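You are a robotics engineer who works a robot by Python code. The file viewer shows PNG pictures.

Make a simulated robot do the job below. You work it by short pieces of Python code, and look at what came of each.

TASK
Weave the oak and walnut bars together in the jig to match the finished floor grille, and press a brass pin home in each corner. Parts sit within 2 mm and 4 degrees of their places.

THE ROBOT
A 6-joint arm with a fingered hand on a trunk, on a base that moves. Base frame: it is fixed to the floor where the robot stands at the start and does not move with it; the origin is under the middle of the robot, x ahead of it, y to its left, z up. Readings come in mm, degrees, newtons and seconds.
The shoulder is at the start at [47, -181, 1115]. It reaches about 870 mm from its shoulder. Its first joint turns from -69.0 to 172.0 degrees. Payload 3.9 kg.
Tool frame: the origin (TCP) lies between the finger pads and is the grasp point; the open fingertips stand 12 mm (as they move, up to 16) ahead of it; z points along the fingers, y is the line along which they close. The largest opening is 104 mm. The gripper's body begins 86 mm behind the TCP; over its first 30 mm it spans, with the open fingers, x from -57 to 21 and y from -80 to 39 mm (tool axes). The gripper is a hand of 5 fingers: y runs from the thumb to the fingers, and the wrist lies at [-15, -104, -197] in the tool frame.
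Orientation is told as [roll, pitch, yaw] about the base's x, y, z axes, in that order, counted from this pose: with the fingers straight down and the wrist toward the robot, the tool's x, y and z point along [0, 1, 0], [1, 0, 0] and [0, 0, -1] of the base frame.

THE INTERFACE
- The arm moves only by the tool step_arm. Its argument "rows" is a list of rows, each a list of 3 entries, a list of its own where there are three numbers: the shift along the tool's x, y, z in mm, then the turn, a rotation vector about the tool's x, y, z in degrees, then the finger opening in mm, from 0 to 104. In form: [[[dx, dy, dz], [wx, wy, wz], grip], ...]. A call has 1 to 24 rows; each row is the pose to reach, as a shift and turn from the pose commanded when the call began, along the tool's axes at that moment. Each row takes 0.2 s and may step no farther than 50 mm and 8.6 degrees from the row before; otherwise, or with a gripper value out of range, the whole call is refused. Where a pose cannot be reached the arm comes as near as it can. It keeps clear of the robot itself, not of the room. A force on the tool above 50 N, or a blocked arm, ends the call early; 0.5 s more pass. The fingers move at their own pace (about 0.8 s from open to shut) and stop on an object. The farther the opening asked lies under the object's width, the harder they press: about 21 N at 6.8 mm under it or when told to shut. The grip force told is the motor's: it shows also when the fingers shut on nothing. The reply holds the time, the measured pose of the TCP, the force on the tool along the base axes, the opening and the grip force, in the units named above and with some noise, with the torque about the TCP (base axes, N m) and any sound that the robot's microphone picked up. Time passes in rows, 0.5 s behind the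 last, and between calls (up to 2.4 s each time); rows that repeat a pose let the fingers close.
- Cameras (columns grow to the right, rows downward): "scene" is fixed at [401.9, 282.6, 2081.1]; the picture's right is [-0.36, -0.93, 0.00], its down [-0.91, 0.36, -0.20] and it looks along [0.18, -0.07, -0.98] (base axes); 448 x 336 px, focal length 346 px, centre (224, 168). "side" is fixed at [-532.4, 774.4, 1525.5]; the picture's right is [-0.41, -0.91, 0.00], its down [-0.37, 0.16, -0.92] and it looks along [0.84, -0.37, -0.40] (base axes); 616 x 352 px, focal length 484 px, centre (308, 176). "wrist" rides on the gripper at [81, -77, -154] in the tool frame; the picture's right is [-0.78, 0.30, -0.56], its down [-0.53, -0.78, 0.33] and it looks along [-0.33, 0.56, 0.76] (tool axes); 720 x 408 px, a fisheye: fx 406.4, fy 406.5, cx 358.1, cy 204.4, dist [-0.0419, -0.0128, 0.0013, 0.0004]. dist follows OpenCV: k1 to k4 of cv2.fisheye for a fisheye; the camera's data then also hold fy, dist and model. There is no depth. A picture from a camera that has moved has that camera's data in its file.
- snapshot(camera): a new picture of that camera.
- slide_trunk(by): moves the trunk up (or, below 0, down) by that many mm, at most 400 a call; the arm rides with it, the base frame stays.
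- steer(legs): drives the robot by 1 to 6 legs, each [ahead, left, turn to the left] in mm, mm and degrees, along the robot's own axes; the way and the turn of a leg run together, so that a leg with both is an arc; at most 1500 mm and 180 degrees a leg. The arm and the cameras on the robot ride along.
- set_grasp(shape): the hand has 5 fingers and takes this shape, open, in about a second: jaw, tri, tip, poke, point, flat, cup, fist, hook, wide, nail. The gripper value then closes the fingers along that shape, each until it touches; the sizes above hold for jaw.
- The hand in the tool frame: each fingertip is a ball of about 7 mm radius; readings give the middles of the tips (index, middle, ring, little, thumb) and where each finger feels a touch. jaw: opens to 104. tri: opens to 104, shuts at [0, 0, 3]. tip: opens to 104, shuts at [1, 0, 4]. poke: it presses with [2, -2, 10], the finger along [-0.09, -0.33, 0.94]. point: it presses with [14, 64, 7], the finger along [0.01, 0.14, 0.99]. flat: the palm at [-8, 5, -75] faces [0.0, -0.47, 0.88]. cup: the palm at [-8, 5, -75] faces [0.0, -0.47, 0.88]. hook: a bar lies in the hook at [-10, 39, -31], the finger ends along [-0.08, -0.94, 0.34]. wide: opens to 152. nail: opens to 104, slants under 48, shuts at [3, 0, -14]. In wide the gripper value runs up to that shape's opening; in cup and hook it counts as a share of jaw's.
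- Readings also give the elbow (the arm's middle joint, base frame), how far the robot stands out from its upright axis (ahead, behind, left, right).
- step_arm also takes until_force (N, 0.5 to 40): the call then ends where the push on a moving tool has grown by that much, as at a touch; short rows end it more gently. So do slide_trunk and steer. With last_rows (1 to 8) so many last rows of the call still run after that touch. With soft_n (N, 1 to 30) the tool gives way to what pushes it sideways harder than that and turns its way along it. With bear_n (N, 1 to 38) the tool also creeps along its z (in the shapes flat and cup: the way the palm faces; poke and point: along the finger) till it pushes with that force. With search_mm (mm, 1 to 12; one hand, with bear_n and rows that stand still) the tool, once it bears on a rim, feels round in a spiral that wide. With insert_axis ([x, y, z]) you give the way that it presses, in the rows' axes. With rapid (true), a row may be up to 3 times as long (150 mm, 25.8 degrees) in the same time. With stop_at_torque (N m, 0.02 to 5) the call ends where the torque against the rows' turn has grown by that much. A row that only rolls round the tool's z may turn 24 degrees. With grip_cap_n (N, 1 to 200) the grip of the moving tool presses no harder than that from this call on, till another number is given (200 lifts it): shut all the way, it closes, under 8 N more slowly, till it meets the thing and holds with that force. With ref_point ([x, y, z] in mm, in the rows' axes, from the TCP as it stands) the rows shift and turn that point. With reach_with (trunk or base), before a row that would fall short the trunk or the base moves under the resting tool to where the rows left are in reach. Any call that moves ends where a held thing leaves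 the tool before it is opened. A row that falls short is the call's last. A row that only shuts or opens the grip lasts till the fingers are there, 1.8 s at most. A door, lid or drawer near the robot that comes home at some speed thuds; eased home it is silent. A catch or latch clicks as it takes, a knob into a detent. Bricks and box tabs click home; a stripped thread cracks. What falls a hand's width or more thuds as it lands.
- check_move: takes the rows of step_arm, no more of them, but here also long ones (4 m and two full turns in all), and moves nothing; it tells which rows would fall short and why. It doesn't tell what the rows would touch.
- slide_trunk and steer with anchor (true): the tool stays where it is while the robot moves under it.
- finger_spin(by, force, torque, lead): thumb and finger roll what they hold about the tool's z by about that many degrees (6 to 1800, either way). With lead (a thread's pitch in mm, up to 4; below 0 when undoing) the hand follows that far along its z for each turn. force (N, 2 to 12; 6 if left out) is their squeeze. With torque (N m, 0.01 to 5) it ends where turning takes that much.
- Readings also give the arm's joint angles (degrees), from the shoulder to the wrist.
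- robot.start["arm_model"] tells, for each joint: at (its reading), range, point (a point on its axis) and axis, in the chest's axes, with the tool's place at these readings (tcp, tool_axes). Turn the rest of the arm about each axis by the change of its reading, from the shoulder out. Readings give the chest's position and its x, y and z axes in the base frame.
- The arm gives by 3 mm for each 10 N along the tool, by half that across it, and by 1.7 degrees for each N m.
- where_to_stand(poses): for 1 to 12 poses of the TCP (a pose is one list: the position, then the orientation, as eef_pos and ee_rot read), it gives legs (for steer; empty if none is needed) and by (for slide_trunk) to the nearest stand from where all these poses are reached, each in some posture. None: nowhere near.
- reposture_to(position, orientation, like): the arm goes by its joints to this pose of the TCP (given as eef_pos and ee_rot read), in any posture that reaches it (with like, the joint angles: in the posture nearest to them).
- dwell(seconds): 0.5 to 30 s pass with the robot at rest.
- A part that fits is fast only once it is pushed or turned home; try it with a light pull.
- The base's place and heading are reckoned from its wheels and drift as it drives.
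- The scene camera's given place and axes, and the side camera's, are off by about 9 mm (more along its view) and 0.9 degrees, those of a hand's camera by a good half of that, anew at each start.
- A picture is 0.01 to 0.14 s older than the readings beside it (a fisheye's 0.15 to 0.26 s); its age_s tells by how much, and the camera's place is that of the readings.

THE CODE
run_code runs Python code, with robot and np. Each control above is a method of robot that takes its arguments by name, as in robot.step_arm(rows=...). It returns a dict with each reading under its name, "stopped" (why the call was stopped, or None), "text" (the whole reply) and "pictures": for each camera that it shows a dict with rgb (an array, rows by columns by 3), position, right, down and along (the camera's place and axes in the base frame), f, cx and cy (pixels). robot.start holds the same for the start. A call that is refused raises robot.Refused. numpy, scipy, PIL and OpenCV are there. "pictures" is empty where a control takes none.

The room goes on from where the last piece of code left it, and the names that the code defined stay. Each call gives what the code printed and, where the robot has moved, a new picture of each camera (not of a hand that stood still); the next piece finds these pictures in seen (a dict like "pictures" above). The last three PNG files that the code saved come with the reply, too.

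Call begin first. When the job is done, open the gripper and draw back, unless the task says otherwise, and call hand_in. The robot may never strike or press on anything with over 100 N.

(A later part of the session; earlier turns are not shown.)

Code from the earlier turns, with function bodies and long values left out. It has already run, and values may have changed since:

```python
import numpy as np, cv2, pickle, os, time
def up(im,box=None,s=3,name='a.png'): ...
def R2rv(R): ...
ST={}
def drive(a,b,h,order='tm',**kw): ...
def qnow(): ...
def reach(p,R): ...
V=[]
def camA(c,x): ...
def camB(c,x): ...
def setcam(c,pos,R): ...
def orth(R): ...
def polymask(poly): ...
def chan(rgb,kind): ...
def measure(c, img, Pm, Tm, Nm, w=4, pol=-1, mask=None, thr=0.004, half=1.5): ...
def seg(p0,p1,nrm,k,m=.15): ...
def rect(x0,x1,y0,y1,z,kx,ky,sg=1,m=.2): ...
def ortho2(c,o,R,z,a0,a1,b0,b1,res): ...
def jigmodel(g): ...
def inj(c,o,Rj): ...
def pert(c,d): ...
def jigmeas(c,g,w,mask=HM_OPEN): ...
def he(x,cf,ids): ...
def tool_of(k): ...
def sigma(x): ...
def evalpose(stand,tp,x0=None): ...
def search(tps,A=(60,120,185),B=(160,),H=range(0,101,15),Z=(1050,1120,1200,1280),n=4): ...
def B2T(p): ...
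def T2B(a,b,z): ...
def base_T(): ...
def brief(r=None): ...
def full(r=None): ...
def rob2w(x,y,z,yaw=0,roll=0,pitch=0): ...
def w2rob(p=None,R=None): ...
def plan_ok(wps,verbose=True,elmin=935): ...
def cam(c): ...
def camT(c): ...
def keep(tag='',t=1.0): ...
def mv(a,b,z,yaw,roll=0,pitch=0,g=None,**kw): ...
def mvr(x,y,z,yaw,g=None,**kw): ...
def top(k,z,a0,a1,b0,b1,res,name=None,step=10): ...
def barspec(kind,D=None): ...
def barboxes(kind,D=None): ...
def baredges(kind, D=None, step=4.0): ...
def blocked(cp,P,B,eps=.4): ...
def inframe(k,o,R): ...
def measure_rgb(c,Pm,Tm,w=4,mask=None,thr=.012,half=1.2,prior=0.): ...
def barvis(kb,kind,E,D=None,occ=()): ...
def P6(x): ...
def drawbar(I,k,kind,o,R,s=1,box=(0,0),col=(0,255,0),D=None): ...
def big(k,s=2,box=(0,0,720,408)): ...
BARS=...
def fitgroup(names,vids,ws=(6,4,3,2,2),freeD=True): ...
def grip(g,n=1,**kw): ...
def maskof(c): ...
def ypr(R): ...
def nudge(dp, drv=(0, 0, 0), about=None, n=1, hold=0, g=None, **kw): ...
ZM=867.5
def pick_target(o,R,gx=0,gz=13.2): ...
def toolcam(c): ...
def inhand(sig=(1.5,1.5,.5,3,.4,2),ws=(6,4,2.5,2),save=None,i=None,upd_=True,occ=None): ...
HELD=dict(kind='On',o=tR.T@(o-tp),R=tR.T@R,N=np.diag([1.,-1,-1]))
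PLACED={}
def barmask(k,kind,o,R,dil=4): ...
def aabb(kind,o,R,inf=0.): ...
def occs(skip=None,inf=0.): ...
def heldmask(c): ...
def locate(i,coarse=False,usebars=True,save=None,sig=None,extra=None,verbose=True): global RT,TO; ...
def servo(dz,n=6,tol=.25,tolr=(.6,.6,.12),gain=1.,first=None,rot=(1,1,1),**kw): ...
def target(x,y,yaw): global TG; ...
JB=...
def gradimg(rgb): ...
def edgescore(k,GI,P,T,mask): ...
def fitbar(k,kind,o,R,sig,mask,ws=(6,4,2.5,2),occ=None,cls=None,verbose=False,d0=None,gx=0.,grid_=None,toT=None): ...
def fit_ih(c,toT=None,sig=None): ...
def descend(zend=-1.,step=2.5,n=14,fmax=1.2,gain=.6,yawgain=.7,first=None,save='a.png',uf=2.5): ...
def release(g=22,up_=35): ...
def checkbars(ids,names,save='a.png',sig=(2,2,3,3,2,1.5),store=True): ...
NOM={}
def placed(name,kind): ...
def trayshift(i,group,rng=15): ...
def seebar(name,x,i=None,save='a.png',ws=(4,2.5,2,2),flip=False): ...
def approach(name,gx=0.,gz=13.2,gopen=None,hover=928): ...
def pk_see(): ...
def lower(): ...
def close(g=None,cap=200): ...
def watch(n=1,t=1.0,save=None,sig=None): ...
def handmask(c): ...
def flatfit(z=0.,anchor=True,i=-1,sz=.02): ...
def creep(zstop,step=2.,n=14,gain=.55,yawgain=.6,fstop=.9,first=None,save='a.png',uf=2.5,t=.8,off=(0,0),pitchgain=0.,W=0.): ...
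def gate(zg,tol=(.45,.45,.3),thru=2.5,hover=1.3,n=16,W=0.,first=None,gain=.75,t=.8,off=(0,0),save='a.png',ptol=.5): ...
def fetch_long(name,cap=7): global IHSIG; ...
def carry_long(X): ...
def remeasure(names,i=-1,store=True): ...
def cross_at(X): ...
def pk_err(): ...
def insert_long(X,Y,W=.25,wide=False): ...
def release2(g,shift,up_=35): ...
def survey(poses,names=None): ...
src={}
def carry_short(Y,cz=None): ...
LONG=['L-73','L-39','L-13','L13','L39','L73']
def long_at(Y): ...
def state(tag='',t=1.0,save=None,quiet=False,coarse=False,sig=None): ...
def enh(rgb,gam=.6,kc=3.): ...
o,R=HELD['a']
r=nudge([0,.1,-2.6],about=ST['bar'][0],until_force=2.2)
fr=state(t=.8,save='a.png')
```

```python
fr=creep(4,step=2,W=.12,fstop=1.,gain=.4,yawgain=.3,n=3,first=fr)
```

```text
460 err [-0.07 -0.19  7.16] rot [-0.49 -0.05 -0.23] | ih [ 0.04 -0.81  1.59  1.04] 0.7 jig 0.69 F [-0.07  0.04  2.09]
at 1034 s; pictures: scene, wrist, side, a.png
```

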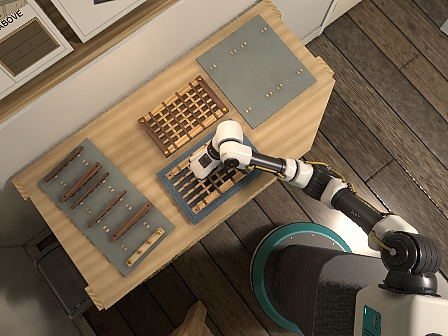

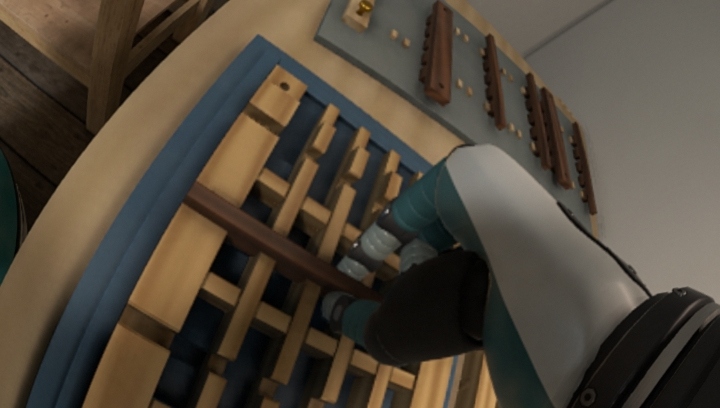

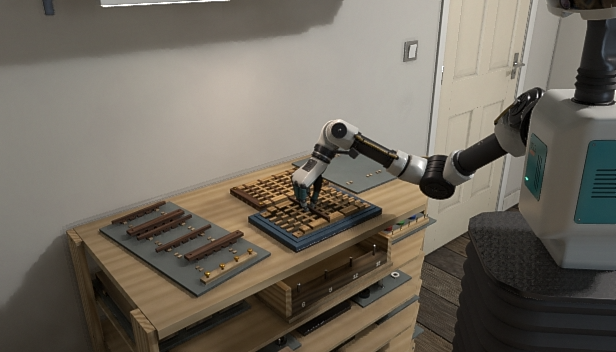

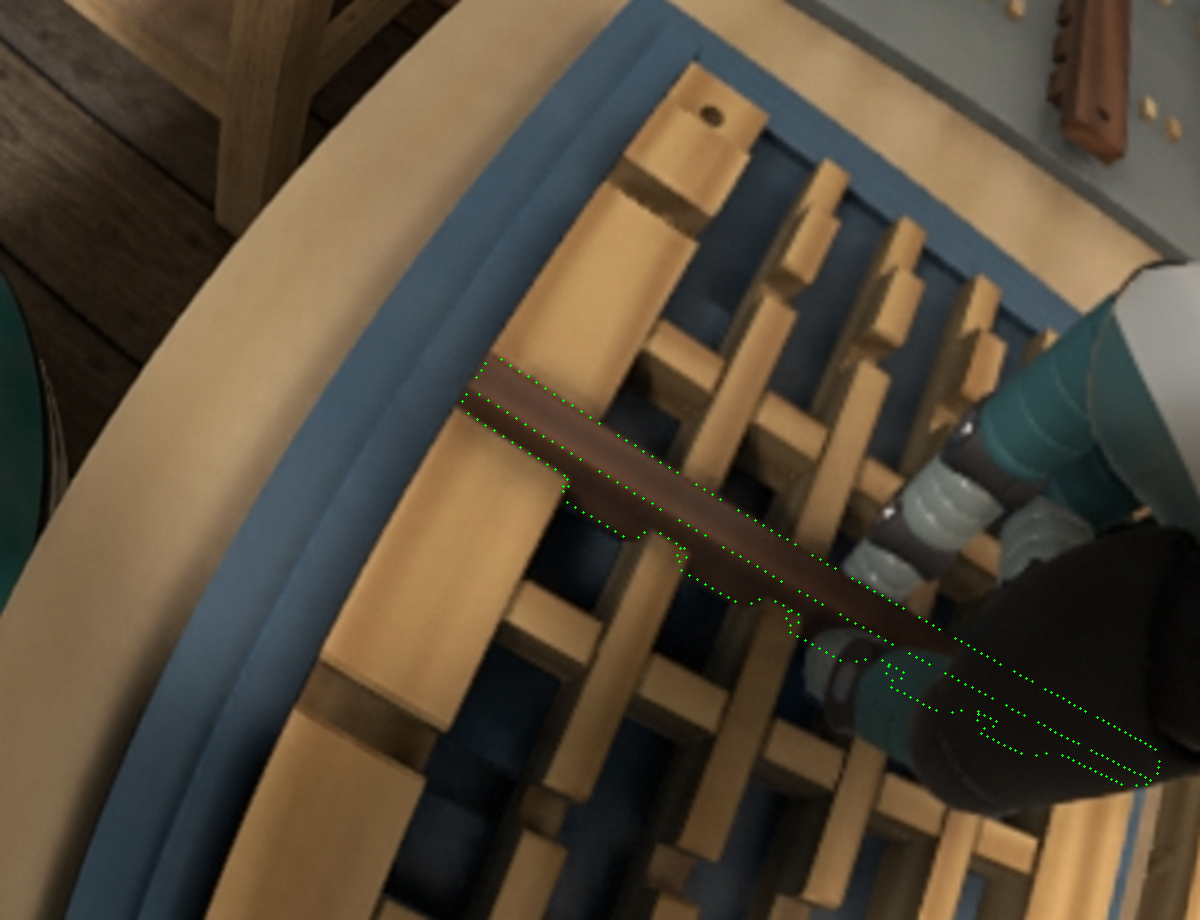

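```python
r=nudge([0,0,3],about=ST['bar'][0]); fr=state(t=.8)
def remeasure2(names,i=-1,store=False,sig=(1.,1.,.02,.02,.02,.15)):
    c=V[i]; k=dict(c['kT'],rgb=c['rgb']); m=heldmask(c) if HELD.get('kind') else maskof(c)
    for n in names:
        kd,o0,R0_=PLACED[n]; oc=np.concatenate([JB+[-.6,-.6,0,.6,.6,.6],occs(n,.8)])
        gr=[np.array([a,b,0,0,0,0]) for a in (-.5,0,.5) for b in np.arange(-1.5,1.6,.5)]
        try: o,R,inf=fitbar(k,kd,o0,R0_,sig,m,ws=(3,2,2),occ=oc,grid_=gr)
        except Exception as ex: print(n,'not seen',ex); continue
        print('  ',n,(o-NOM[n][0])[:2],round(np.degrees(R2rv(R@NOM[n][1].T))[2],2),'n',inf['n'],inf['inl'],'sd',inf['sd'][[1,0,5]])
        if store and inf['inl']>.6 and inf['n']>25: PLACED[n]=(kd,o,R)
remeasure2(LONG); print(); remeasure2(LONG,i=436)
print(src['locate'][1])
```

```text
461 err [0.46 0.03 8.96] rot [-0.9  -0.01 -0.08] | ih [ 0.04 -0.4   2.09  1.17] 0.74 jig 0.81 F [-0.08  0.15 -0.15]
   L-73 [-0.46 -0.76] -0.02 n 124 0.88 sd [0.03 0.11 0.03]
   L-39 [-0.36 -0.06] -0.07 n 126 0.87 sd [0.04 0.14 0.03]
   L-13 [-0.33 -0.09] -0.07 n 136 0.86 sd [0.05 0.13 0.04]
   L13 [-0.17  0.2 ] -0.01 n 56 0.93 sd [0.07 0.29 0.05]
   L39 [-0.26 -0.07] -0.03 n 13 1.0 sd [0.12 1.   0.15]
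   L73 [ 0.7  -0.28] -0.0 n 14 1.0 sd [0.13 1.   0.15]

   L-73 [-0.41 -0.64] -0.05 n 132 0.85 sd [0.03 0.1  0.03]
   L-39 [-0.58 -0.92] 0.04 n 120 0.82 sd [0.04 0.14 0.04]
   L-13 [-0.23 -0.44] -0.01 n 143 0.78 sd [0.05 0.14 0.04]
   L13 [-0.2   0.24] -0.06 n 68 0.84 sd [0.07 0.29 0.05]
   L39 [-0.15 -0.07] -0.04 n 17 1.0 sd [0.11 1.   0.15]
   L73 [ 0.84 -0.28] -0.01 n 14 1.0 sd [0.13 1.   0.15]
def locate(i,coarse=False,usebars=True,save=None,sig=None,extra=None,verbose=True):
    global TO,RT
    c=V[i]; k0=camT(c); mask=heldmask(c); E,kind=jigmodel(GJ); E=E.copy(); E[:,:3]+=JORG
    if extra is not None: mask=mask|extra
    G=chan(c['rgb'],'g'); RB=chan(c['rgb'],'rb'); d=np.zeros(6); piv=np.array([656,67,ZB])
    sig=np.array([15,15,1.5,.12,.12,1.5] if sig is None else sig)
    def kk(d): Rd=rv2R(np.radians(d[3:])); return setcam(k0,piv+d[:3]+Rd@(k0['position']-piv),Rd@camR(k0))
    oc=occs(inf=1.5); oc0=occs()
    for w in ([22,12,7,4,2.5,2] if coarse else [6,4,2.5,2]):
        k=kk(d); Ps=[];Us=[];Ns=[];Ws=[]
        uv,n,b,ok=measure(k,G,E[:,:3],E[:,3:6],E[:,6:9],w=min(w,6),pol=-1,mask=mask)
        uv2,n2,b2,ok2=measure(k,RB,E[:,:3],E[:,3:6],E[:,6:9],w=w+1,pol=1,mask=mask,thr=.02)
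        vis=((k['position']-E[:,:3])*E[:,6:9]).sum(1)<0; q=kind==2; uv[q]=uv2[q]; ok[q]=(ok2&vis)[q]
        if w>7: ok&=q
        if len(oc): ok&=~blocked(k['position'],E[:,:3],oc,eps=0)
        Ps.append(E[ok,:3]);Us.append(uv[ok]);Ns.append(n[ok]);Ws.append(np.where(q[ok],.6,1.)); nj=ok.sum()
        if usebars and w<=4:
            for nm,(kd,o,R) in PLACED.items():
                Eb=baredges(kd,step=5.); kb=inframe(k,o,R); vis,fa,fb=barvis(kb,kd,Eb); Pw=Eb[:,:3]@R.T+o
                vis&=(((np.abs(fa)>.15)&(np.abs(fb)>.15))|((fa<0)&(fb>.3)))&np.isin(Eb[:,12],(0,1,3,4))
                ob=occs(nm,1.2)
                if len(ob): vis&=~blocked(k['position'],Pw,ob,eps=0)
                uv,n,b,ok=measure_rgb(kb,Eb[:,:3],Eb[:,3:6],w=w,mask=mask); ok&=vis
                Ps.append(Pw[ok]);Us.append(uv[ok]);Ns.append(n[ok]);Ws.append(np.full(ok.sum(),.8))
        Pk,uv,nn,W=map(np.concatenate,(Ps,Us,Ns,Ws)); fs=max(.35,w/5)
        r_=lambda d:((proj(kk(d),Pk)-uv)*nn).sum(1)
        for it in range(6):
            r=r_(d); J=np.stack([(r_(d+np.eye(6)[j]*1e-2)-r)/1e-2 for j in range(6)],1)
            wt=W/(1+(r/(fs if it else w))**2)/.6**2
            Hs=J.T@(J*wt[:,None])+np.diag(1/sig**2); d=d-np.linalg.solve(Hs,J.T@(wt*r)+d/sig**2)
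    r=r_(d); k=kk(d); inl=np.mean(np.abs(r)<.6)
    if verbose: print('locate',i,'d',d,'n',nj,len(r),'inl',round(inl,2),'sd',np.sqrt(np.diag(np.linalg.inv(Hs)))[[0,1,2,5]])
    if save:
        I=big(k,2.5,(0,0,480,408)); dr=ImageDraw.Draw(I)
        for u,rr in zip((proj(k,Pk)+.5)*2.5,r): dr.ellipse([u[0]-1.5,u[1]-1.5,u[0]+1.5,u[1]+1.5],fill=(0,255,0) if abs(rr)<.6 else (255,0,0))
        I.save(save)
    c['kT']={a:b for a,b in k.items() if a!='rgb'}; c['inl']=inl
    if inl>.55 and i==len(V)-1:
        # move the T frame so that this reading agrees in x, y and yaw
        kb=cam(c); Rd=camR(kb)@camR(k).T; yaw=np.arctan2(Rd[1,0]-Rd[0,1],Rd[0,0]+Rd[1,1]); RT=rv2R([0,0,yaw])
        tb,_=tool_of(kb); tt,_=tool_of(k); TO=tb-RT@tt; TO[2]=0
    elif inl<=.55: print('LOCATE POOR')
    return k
at 1035 s; pictures: scene, wrist, side
```

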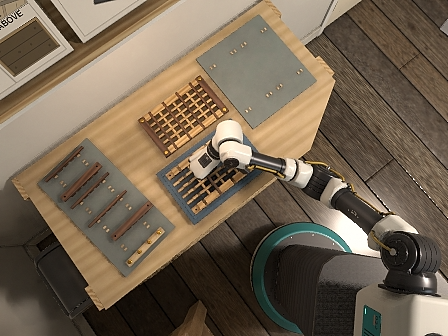

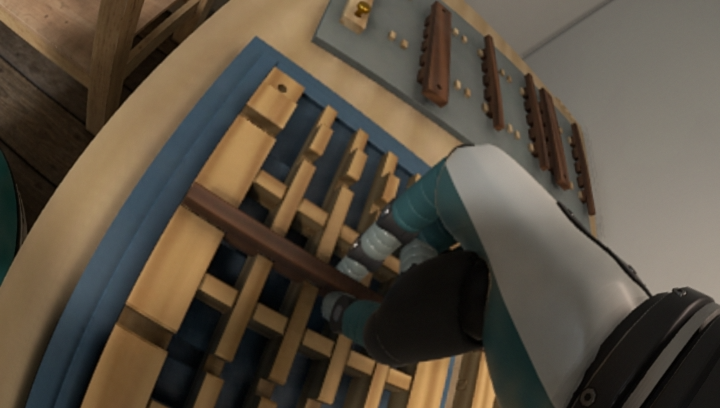

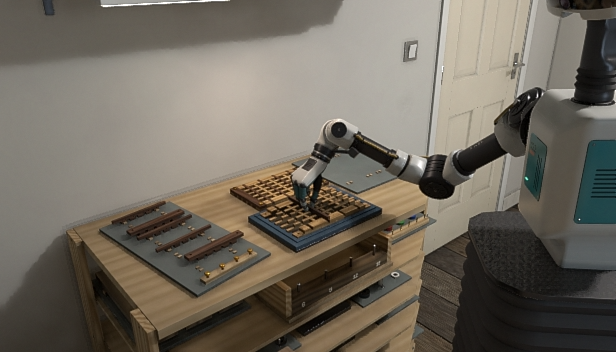

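```python
target(0.1,30-0.1,180.25)
fr=gate(8.0,tol=(.35,.3,.3),W=.12,hover=1.3,thru=2.2,ptol=.6,n=5,gain=.6)
```

```text
462 err [ 0.55 -0.14  8.95] rot [-0.78 -0.03 -0.04] | ih [ 0.05 -0.46  1.96  1.19] 0.71 jig 0.8 F [0.13 0.   0.02]
463 err [-0.18  0.26  8.95] rot [-1.23 -0.03  0.51] | ih [ 0.04 -0.46  2.42  1.73] 0.64 jig 0.79 F [ 0.14  0.06 -0.21]
464 err [-0.31 -0.59  8.96] rot [-0.25  0.    3.97] | ih [0.01 0.22 1.47 5.71] 0.87 jig 0.77 F [-0.23  0.19 -0.25]
465 err [-0.14 -0.46  9.23] rot [-0.98 -0.03  0.77] | ih [-0.04  0.33  2.39  5.23] 0.8 jig 0.71 F [-0.03  0.02 -0.2 ]
466 err [-0.06 -0.59  9.17] rot [-0.85 -0.34 -0.36] | ih [0.   0.13 1.92 4.87] 0.75 jig 0.72 F [-0.11 -0.37 -0.23]
467 err [-0.23  0.59  9.27] rot [-1.31 -0.29 -0.24] | ih [0.01 0.14 2.45 4.96] 0.79 jig 0.71 F [ 0.03 -0.01 -0.21]
  not through
at 1043 s; pictures: scene, wrist, side, a.png
```

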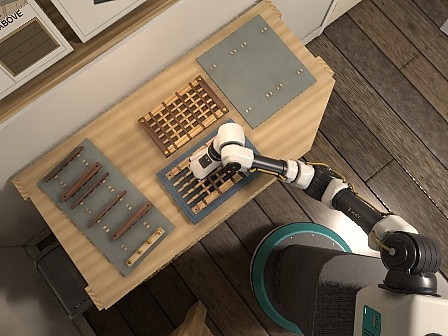

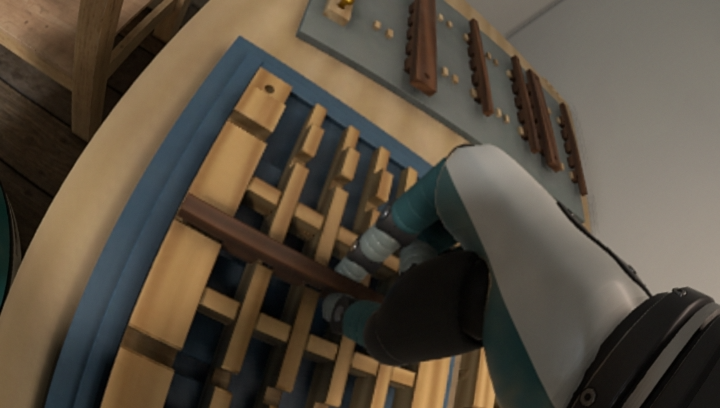

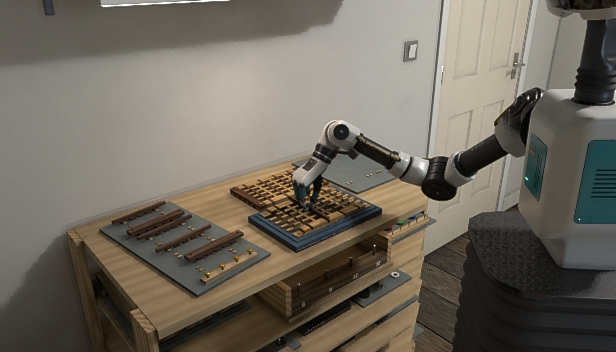

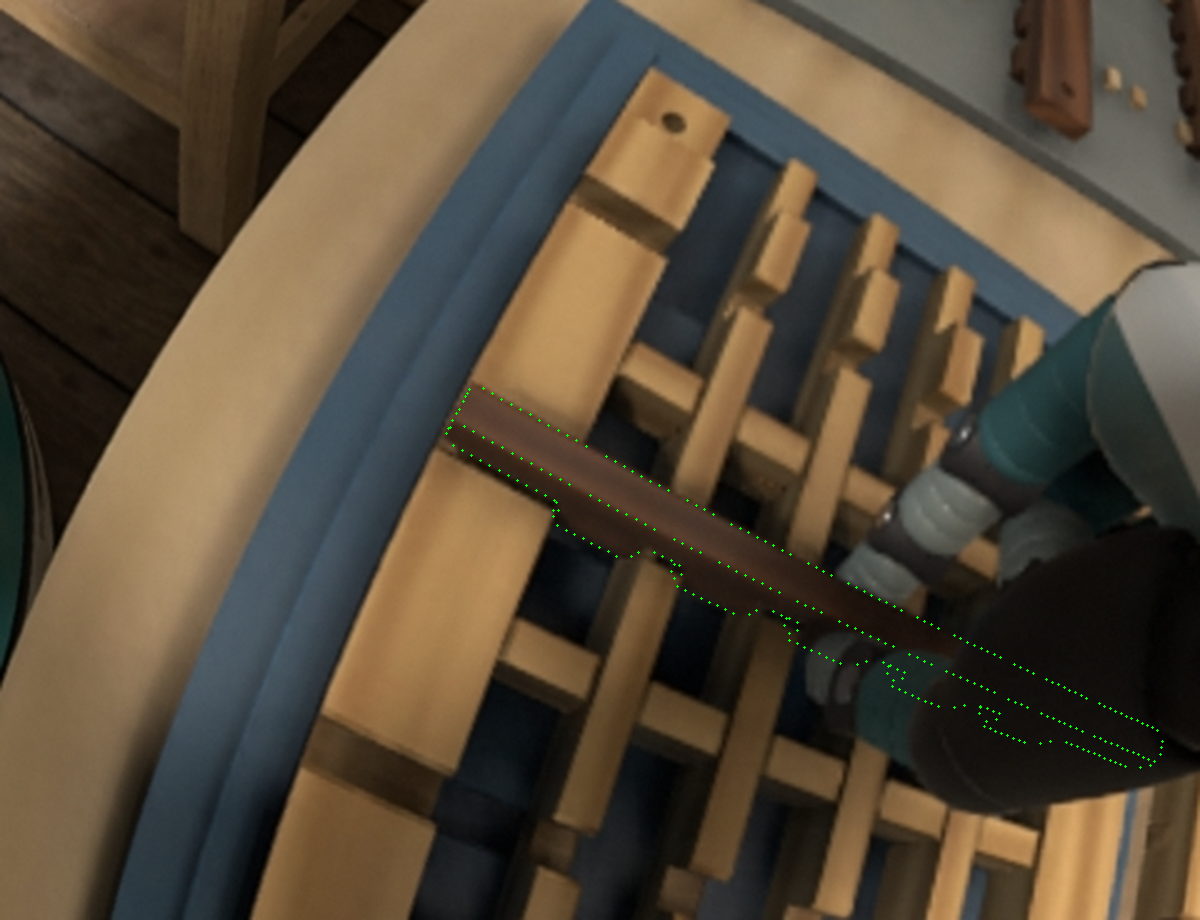

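```python
r=nudge([0.1,-.35,-2.3],[0,0,.15],about=ST['bar'][0],until_force=2.); print(r['stopped'])
fr=state(t=.8,save='a.png'); remeasure2(LONG[:4])
```

```text
None
468 err [-0.52 -0.47  7.33] rot [-1.54 -0.12 -0.69] | ih [-0.02  0.04  2.7   4.16] 0.75 jig 0.81 F [0.68 0.53 0.43]
   L-73 [-0.41 -0.79] -0.08 n 69 0.77 sd [0.05 0.1  0.04]
   L-39 [-0.45 -0.13] 0.06 n 125 0.86 sd [0.04 0.12 0.04]
   L-13 [-0.43 -0.33] -0.07 n 132 0.86 sd [0.05 0.17 0.04]
   L13 [-0.37 -0.04] -0.01 n 69 0.84 sd [0.08 0.27 0.05]
at 1044 s; pictures: scene, wrist, side, a.png
```

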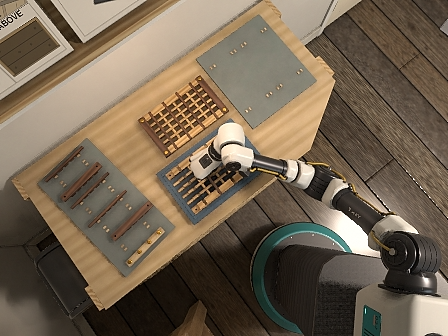

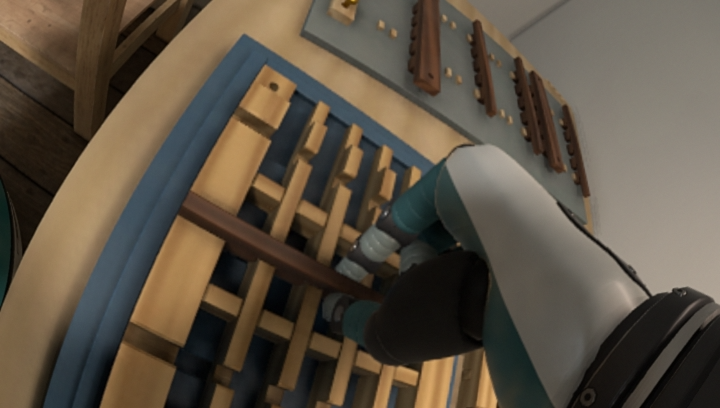

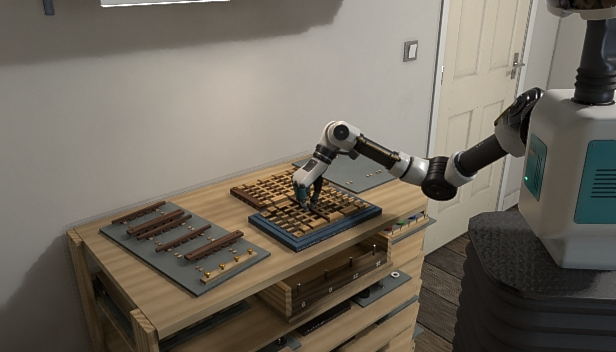

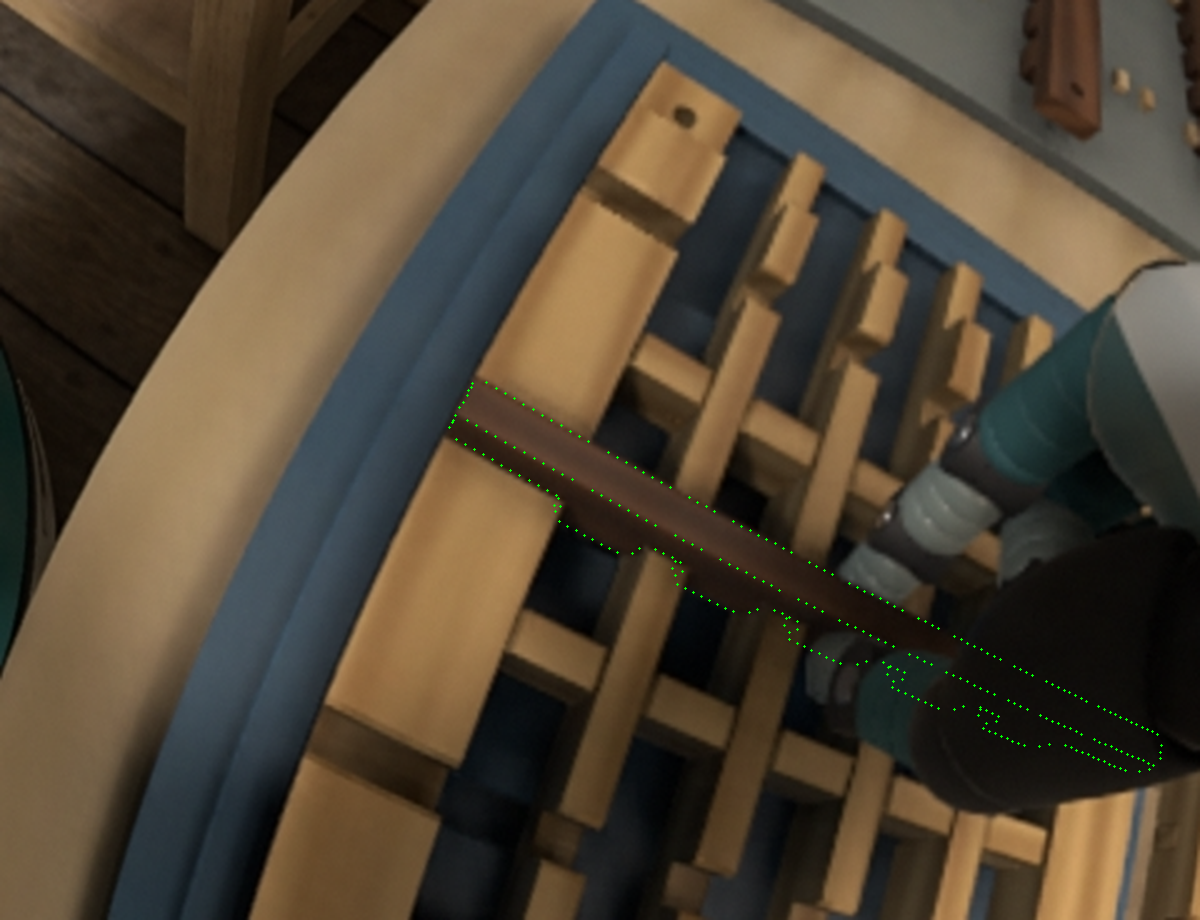

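```python
open('h32.py','w').write('''
def peck(zg=7.9,n=10,W=.12,tol=(.5,.4,.4),first=None,t=.7,hover=.9,deep=1.6):
    e,er=state(t=t) if first is None else first
    for j in range(n):
        if ST['inf']['inl']<.45 or V[-1]['inl']<.5: print('poor fit'); return None
        f=ST['Fm'][2]+W
        if e[2]<zg-2.2: print('  through'); return e,er
        ok=abs(e[0])<tol[0] and abs(e[1])<tol[1] and abs(er[2])<tol[2]; rv=np.zeros(3)
        if e[2]<zg-.2 and f<.55 and abs(er[2])<tol[2]*1.3:
            d=[-e[0]*.3,-e[1]*.3,-1.2]; print('  deeper')
        elif e[2]<zg+.25:
            d=[-e[0]*.3,-e[1]*.3,zg+hover-e[2]+.4]; print('  lift')
        elif ok:
            d=[-e[0]*.4,-e[1]*.4,-(e[2]-zg)-.8]; print('  go')
        else:
            d=[-e[0]*.55,-e[1]*.55,(zg+hover-e[2])*.6 if abs(zg+hover-e[2])>.4 else 0]
            if abs(er[2])>tol[2]*.7: rv[2]=-er[2]*.85
            if abs(er[1])>.5: rv[1]=-er[1]*.6
            if abs(er[0])>2: rv[0]=-er[0]*.5
        r=nudge(d,rv,about=ST['bar'][0],until_force=2. if d[2]<0 else 4)
        if r['stopped']: print('  force stop')
        e,er=state(save='a.png',t=t)
    print('  not through'); return None
''')
exec(open('h32.py').read())
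target(0.0,30-0.15,180.25)
fr=peck(n=14)
```

```text
469 err [-0.27 -0.61  7.59] rot [-0.97 -0.14 -0.69] | ih [-0.01  0.08  2.13  4.15] 0.65 jig 0.79 F [1.03 0.18 0.68]
  lift
470 err [ 0.32 -0.22  8.64] rot [-0.12 -0.2  -0.45] | ih [-0.    0.31  1.27  4.38] 0.73 jig 0.82 F [ 0.09 -0.29 -0.49]
471 err [-0.49  0.17  8.71] rot [-0.68 -0.18 -0.28] | ih [-0.    0.15  1.84  4.55] 0.84 jig 0.82 F [-0.25  0.26  0.19]
  go
472 err [-0.42  0.09  6.79] rot [ 0.13 -0.23 -0.  ] | ih [-0.03  0.07  0.98  4.83] 0.85 jig 0.79 F [-0.09  0.48  0.07]
  deeper
473 err [-0.44  0.21  5.79] rot [ 0.99 -0.24  0.11] | ih [-0.   -0.09  0.17  4.94] 0.87 jig 0.83 F [-0.2   1.05 -0.15]
  deeper
474 err [-0.06  0.84  4.47] rot [ 1.23 -0.31  0.55] | ih [ 0.   -0.46 -0.1   5.17] 0.82 jig 0.66 F [0.6  0.87 1.06]
  through
at 1052 s; pictures: scene, wrist, side, a.png
```

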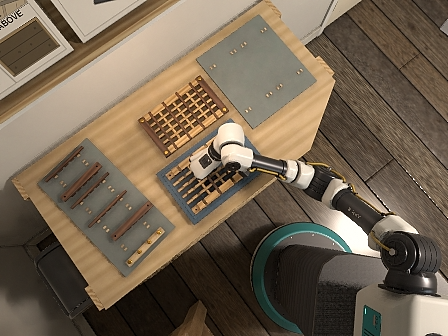

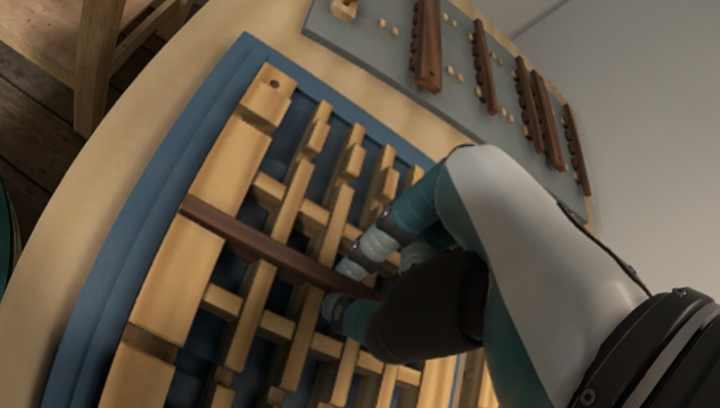

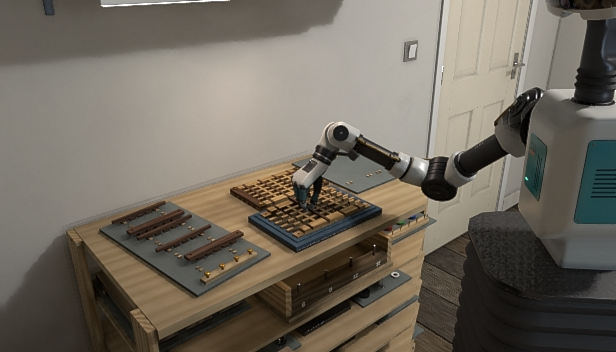

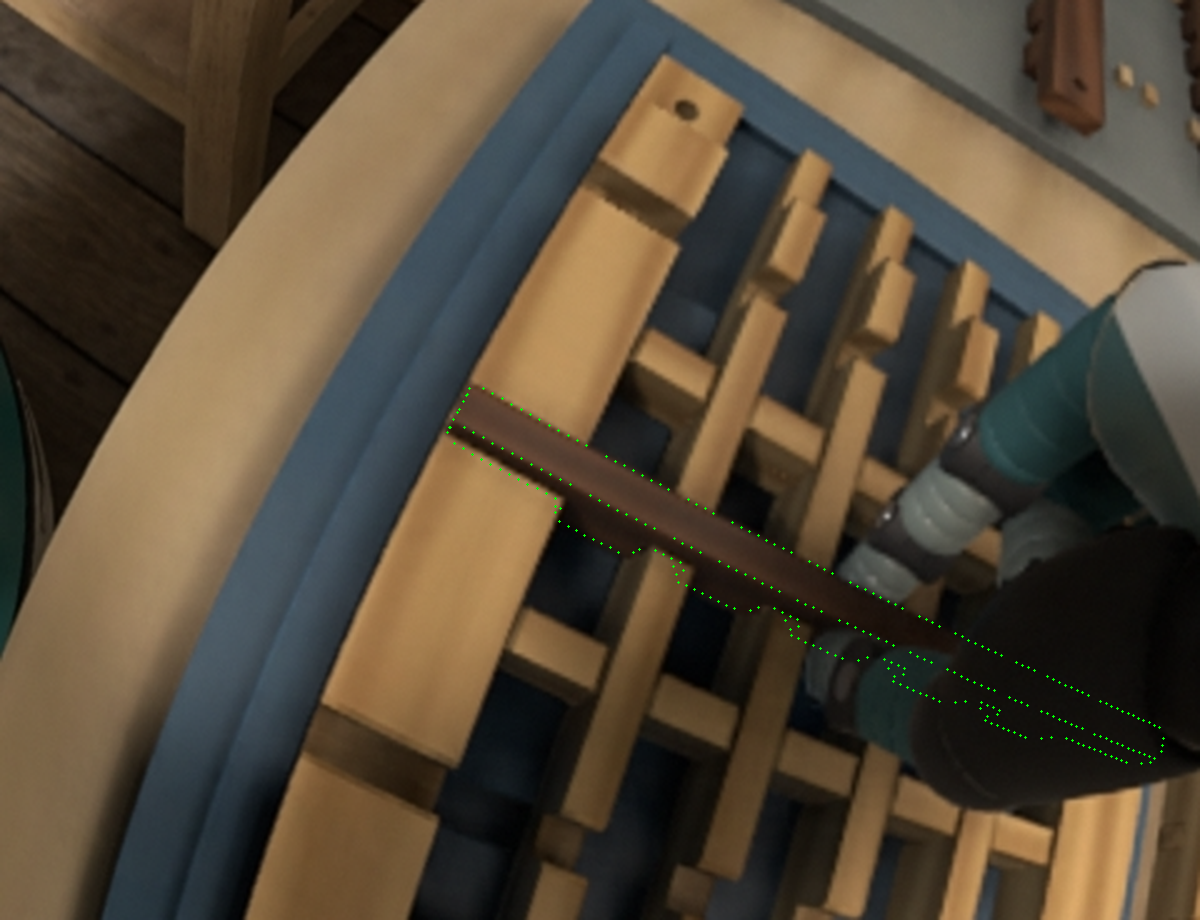

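```python
release2(12,[0.3,.3,2.0]); target(0,30,180); placed('W30','Wn')
SV1=[(656,100,945,90),(680,80,945,60),(690,120,945,90),(650,60,945,70)]
ids=survey(SV1,LONG+['W30'])
```

```text
t 1052.7 T [655.42  99.51 902.4 ] rpy [-0.1  -1.1  85.56] F [-0.15  0.17  0.  ] M [ 0.01 -0.04  0.01] w 7.7 ff 0.0 stop None {'mean force': [-0.24, -0.15, 0.44]}
t 1053.7 T [656.18  98.14 913.  ] rpy [-0.1  -1.1  85.56] F [ 0.66  0.6  -0.7 ] M [0.02 0.   0.  ] w 12.1 ff 0.0 stop None 
L-73 free [-0.42 -0.83  0.24] rot [0.2  0.05 0.02] n460 0.88 | flat [-0.4  -0.75] 0.01 0.86
L-39 free [ 0.43 -0.81 -0.12] rot [ 0.29 -0.09 -0.22] n509 0.88 | flat [ 0.37 -0.84] -0.29 0.87
L-13 free [ 0.27 -0.77  0.09] rot [ 0.18  0.37 -0.21] n553 0.84 | flat [ 0.39 -0.71] -0.26 0.82
L13 free [ 0.15 -0.8   0.7 ] rot [ 0.01 -0.16 -0.3 ] n601 0.81 | flat [ 0.42 -0.55] -0.29 0.81
L39 free [-0.02 -0.49  0.9 ] rot [-0.14 -0.25 -0.33] n464 0.83 | flat [ 0.41 -0.32] -0.24 0.85
L73 free [ 0.47 -0.62  0.44] rot [0.39 0.01 0.38] n220 0.89 | flat [ 0.76 -0.22] 0.1 0.82
W30 free [ 0.26 -0.15 -0.32] rot [-0.04 -1.   -0.39] n263 0.81 | flat [ 0.72 -0.23] -0.11 0.78
at 1063 s; pictures: scene, wrist, side, a.png
```

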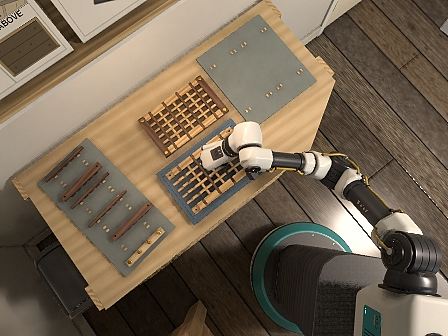

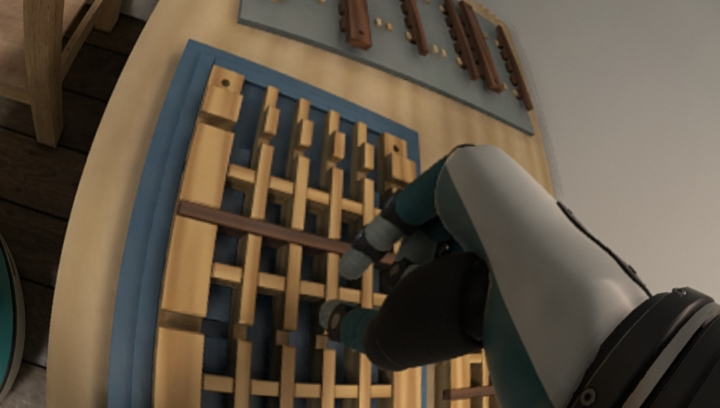

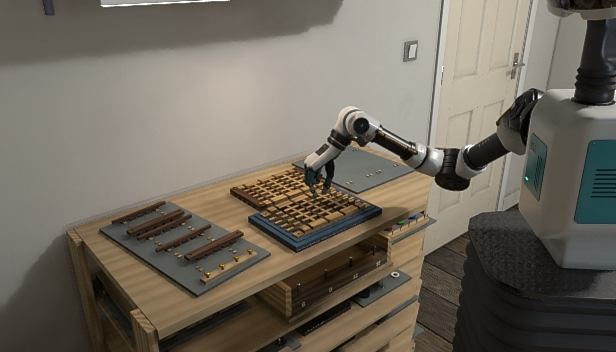

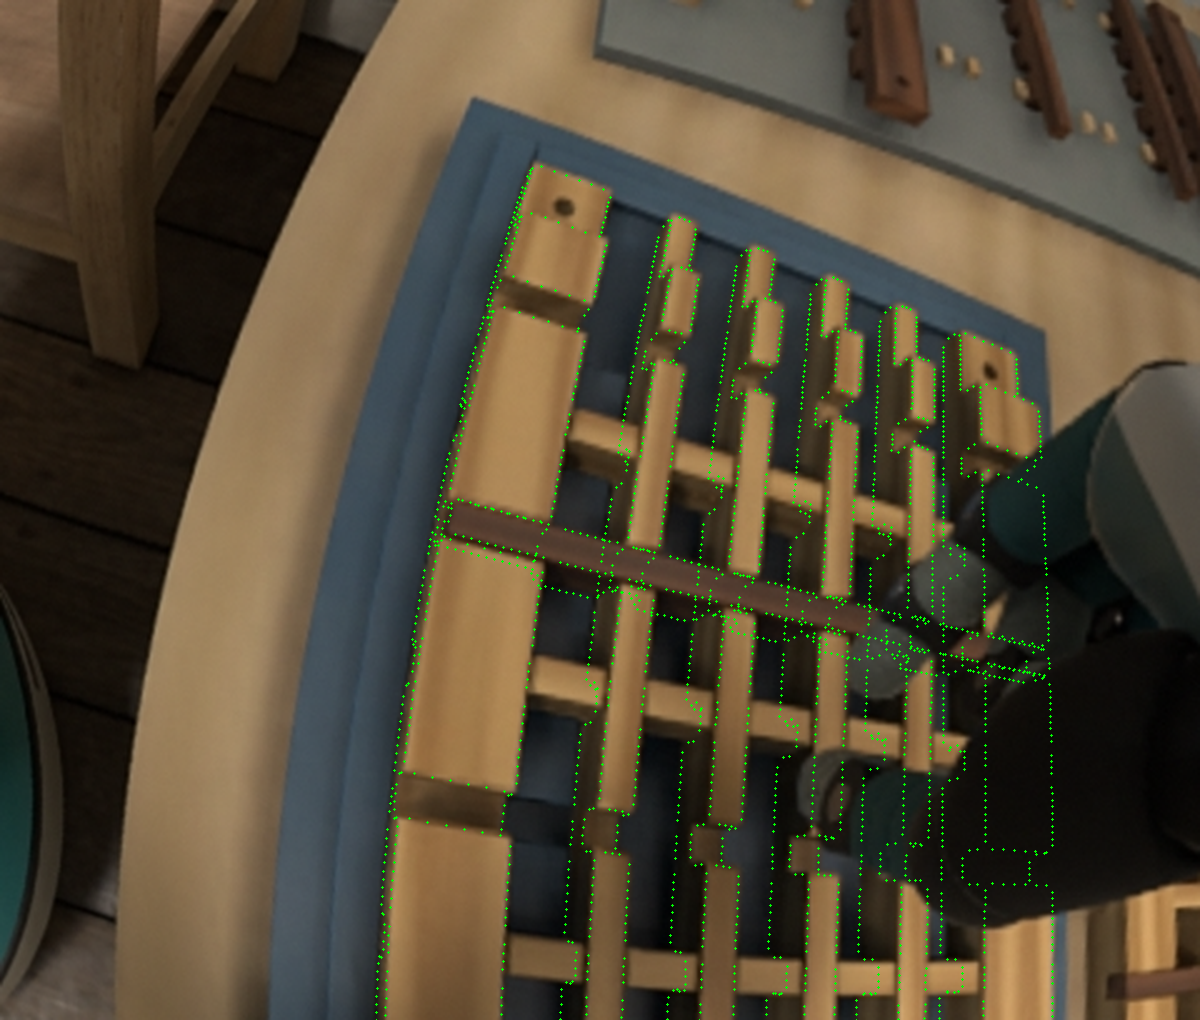

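```python
mvr(560,-400,960,-20)
drive(60,130,58,'tm'); full()
approach('S6',gx=-.6,gopen=24)
up((255*(V[-1]['rgb']/255.)**.6).astype(np.uint8),(120,130,420,360),4,'b.png')
```

```text
t 1068.3 T [695.75 390.57 962.4 ] rpy [-0.2   0.1  37.98] F [0.11 0.28 0.6 ] M [0.01 0.01 0.02] w 11.6 ff 0.1 stop None 
  q [32.1, 24.3, 0.0, 97.0, 12.0, -91.8, 18.9] base [ 65.2  128.45  58.28] cz 1237.4 elbow [435.13 129.94 991.4 ]
tray shift [ 0.18 -1.    1.    0.  ] median 0.105
S6 view 479 bar [770.8  429.93 866.98] 98.27 n 106 0.7 tool [773.67 430.03 928.12] [ 0.08 -0.35  7.96]
at 1071 s; pictures: scene, wrist, side, a.png, b.png
```

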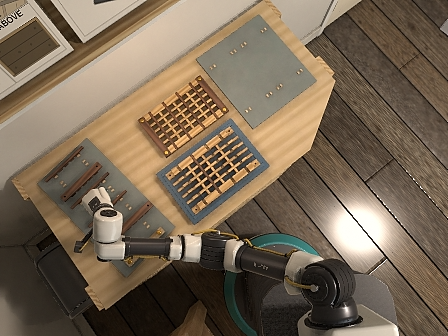

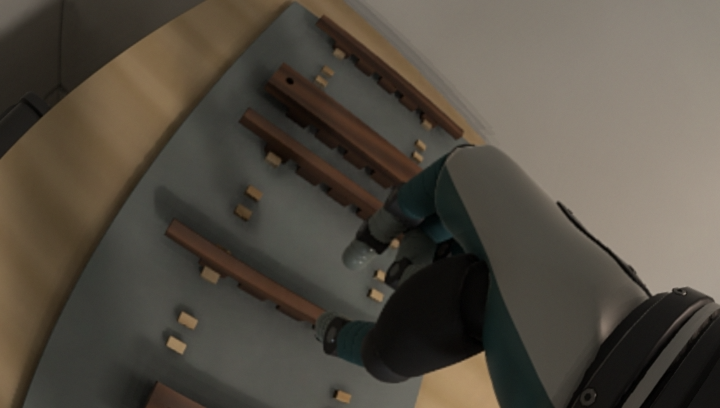

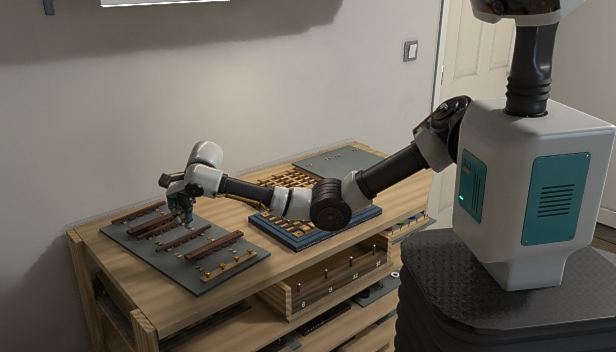

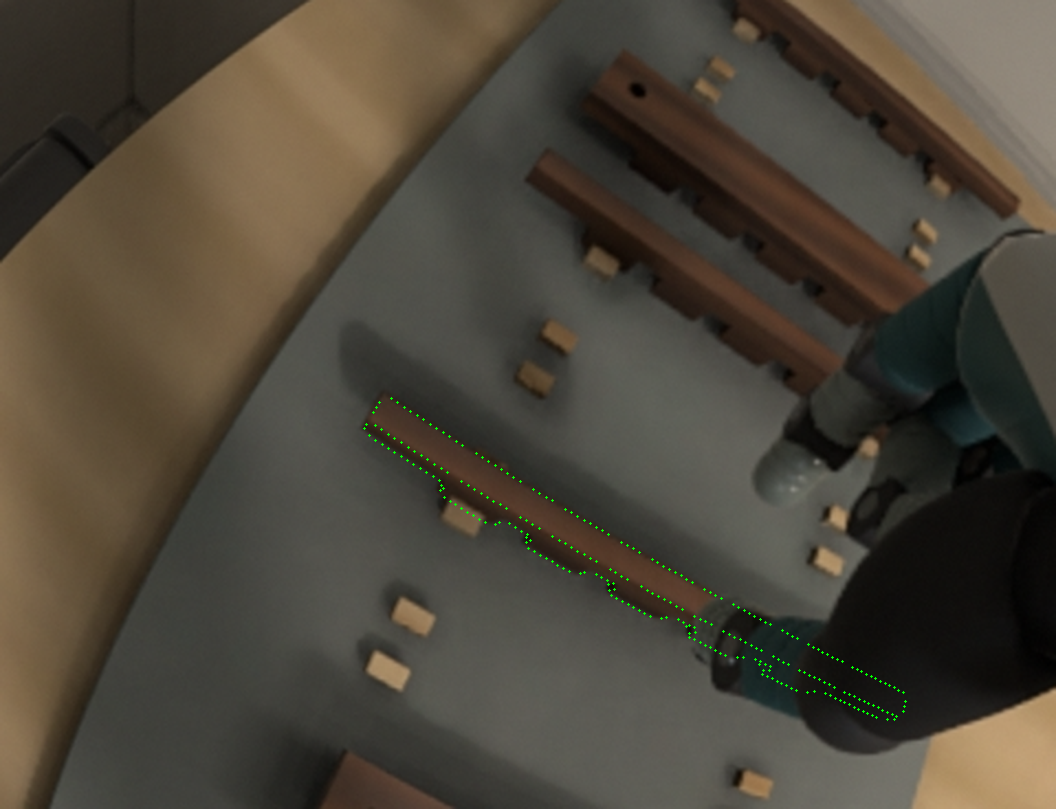

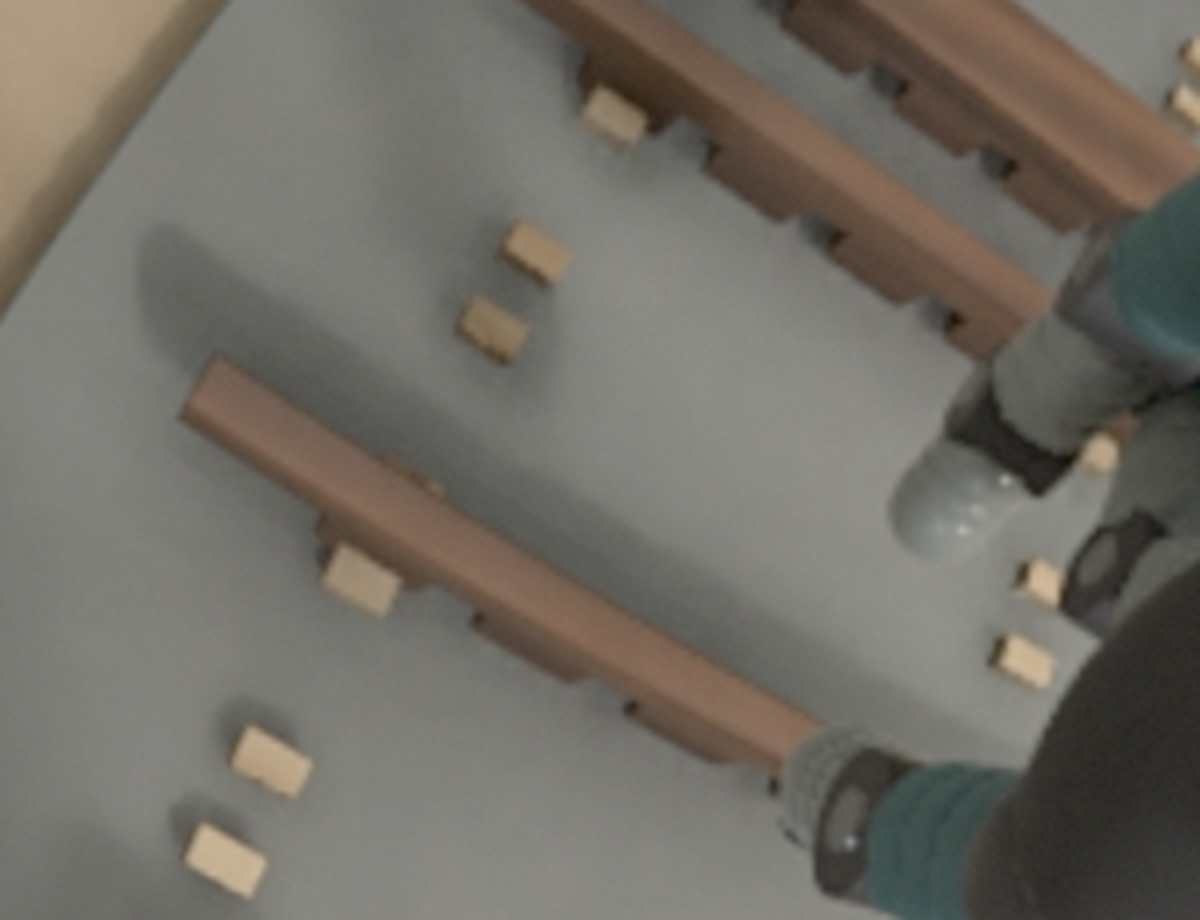

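```python
for i in (479,420,421,423,425,427):
    c=V[i]; k=camT(c)
    for nm in ('S6','S4'):
        x=BARS[nm][1]; sh=(-1,1) if i==479 else (-4,2)
        o,R=P6([x[0]+sh[0],x[1]+sh[1],ZM,x[3],0,0])
        gr=[np.array([a,b,0,r_,0,0]) for a in np.arange(-3,3.1,1) for b in np.arange(-4,4.1,1) for r_ in (-14,-7,0,7,14)]
        o,R,inf=fitbar(k,'Wn',o,R,[5,5,.8,15,.05,2],maskof(c),ws=(3,2.5,2,2),grid_=gr)
        print(i,nm,o,inf['d'][3].round(1),inf['sd'][3].round(1),inf['n'],inf['inl'])
```

```text
479 S6 [770.84 429.91 866.97] -0.9 0.5 105 0.66
479 S4 [858.03 442.82 868.77] -0.7 0.5 121 0.93
420 S6 [767.49 431.94 868.31] -0.1 0.6 131 0.95
420 S4 [854.86 444.34 868.42] -0.9 0.8 193 0.85
421 S6 [767.05 431.28 868.21] -0.2 0.6 133 0.92
421 S4 [854.7  443.78 868.19] -1.0 0.8 181 0.87
423 S6 [767.   431.57 868.51] -0.2 0.6 139 0.96
423 S4 [855.65 443.89 868.08] -1.3 0.8 167 0.88
425 S6 [767.88 432.26 868.91] -0.2 0.6 137 0.96
425 S4 [856.42 444.5  868.4 ] -0.8 0.9 164 0.87
427 S6 [769.08 432.08 868.07] -0.4 0.6 133 0.95
427 S4 [856.58 444.49 868.14] -1.0 0.8 196 0.9
at 1071 s; pictures: none, as the robot has not moved
```

```python
IHSIG=(1.5,1.5,.12,2.5,.08,5)
lower(); close(g=0,cap=6); watch(1,.5)
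r=nudge([0,0,12],n=3); r=nudge([0,0,30],n=2); watch(2,.7,save='a.png')
```

```text
S6 view 480 bar [769.21 429.96 867.42] 98.41 n 106 0.76 tool [768.58 429.05 903.2 ] [0.21 0.36 8.37]
S6 view 481 bar [770.32 428.95 867.37] 98.18 n 116 0.6 tool [768.96 427.62 884.71] [-0.22  0.2   8.43]
   left [ 0.24 -0.04 -0.54] [ 0.24 -0.17 -0.25]
t 1077.6 T [767.19 427.84 885.3 ] rpy [-0.2   0.3   8.48] F [ 0.84 -0.33  0.  ] M [ 0.02 -0.04 -0.01] w 3.3 ff 6.3 stop None {'mean force': [0.96, 0.46, 0.28], 'touch': [[1.8, 4.2, 3.6], None, None, None, [-0.5, -3.8, 3.1]]}
1078.1 ih [ 0.58  0.64 -0.03 -0.17  0.   -0.45] 81 0.72 [2.1, 8.0, 4.9] [-0.1, -10.1, 3.1] 3.3 5.9 F [ 1.25 -0.02  0.27]
1080.7 ih [ 0.75  0.34  0.04  4.83 -0.    2.76] 90 0.7 [2.1, 8.0, 4.9] [-0.1, -10.1, 3.1] 3.0 6.5 F [-0.02  0.08 -0.32]
1081.4 ih [ 0.76  0.36  0.04  4.8  -0.    2.73] 89 0.71 [2.1, 8.0, 4.9] [-0.1, -10.1, 3.1] 3.0 6.5 F [0.15 0.16 0.02]
at 1081 s; pictures: scene, wrist, side, a.png
```

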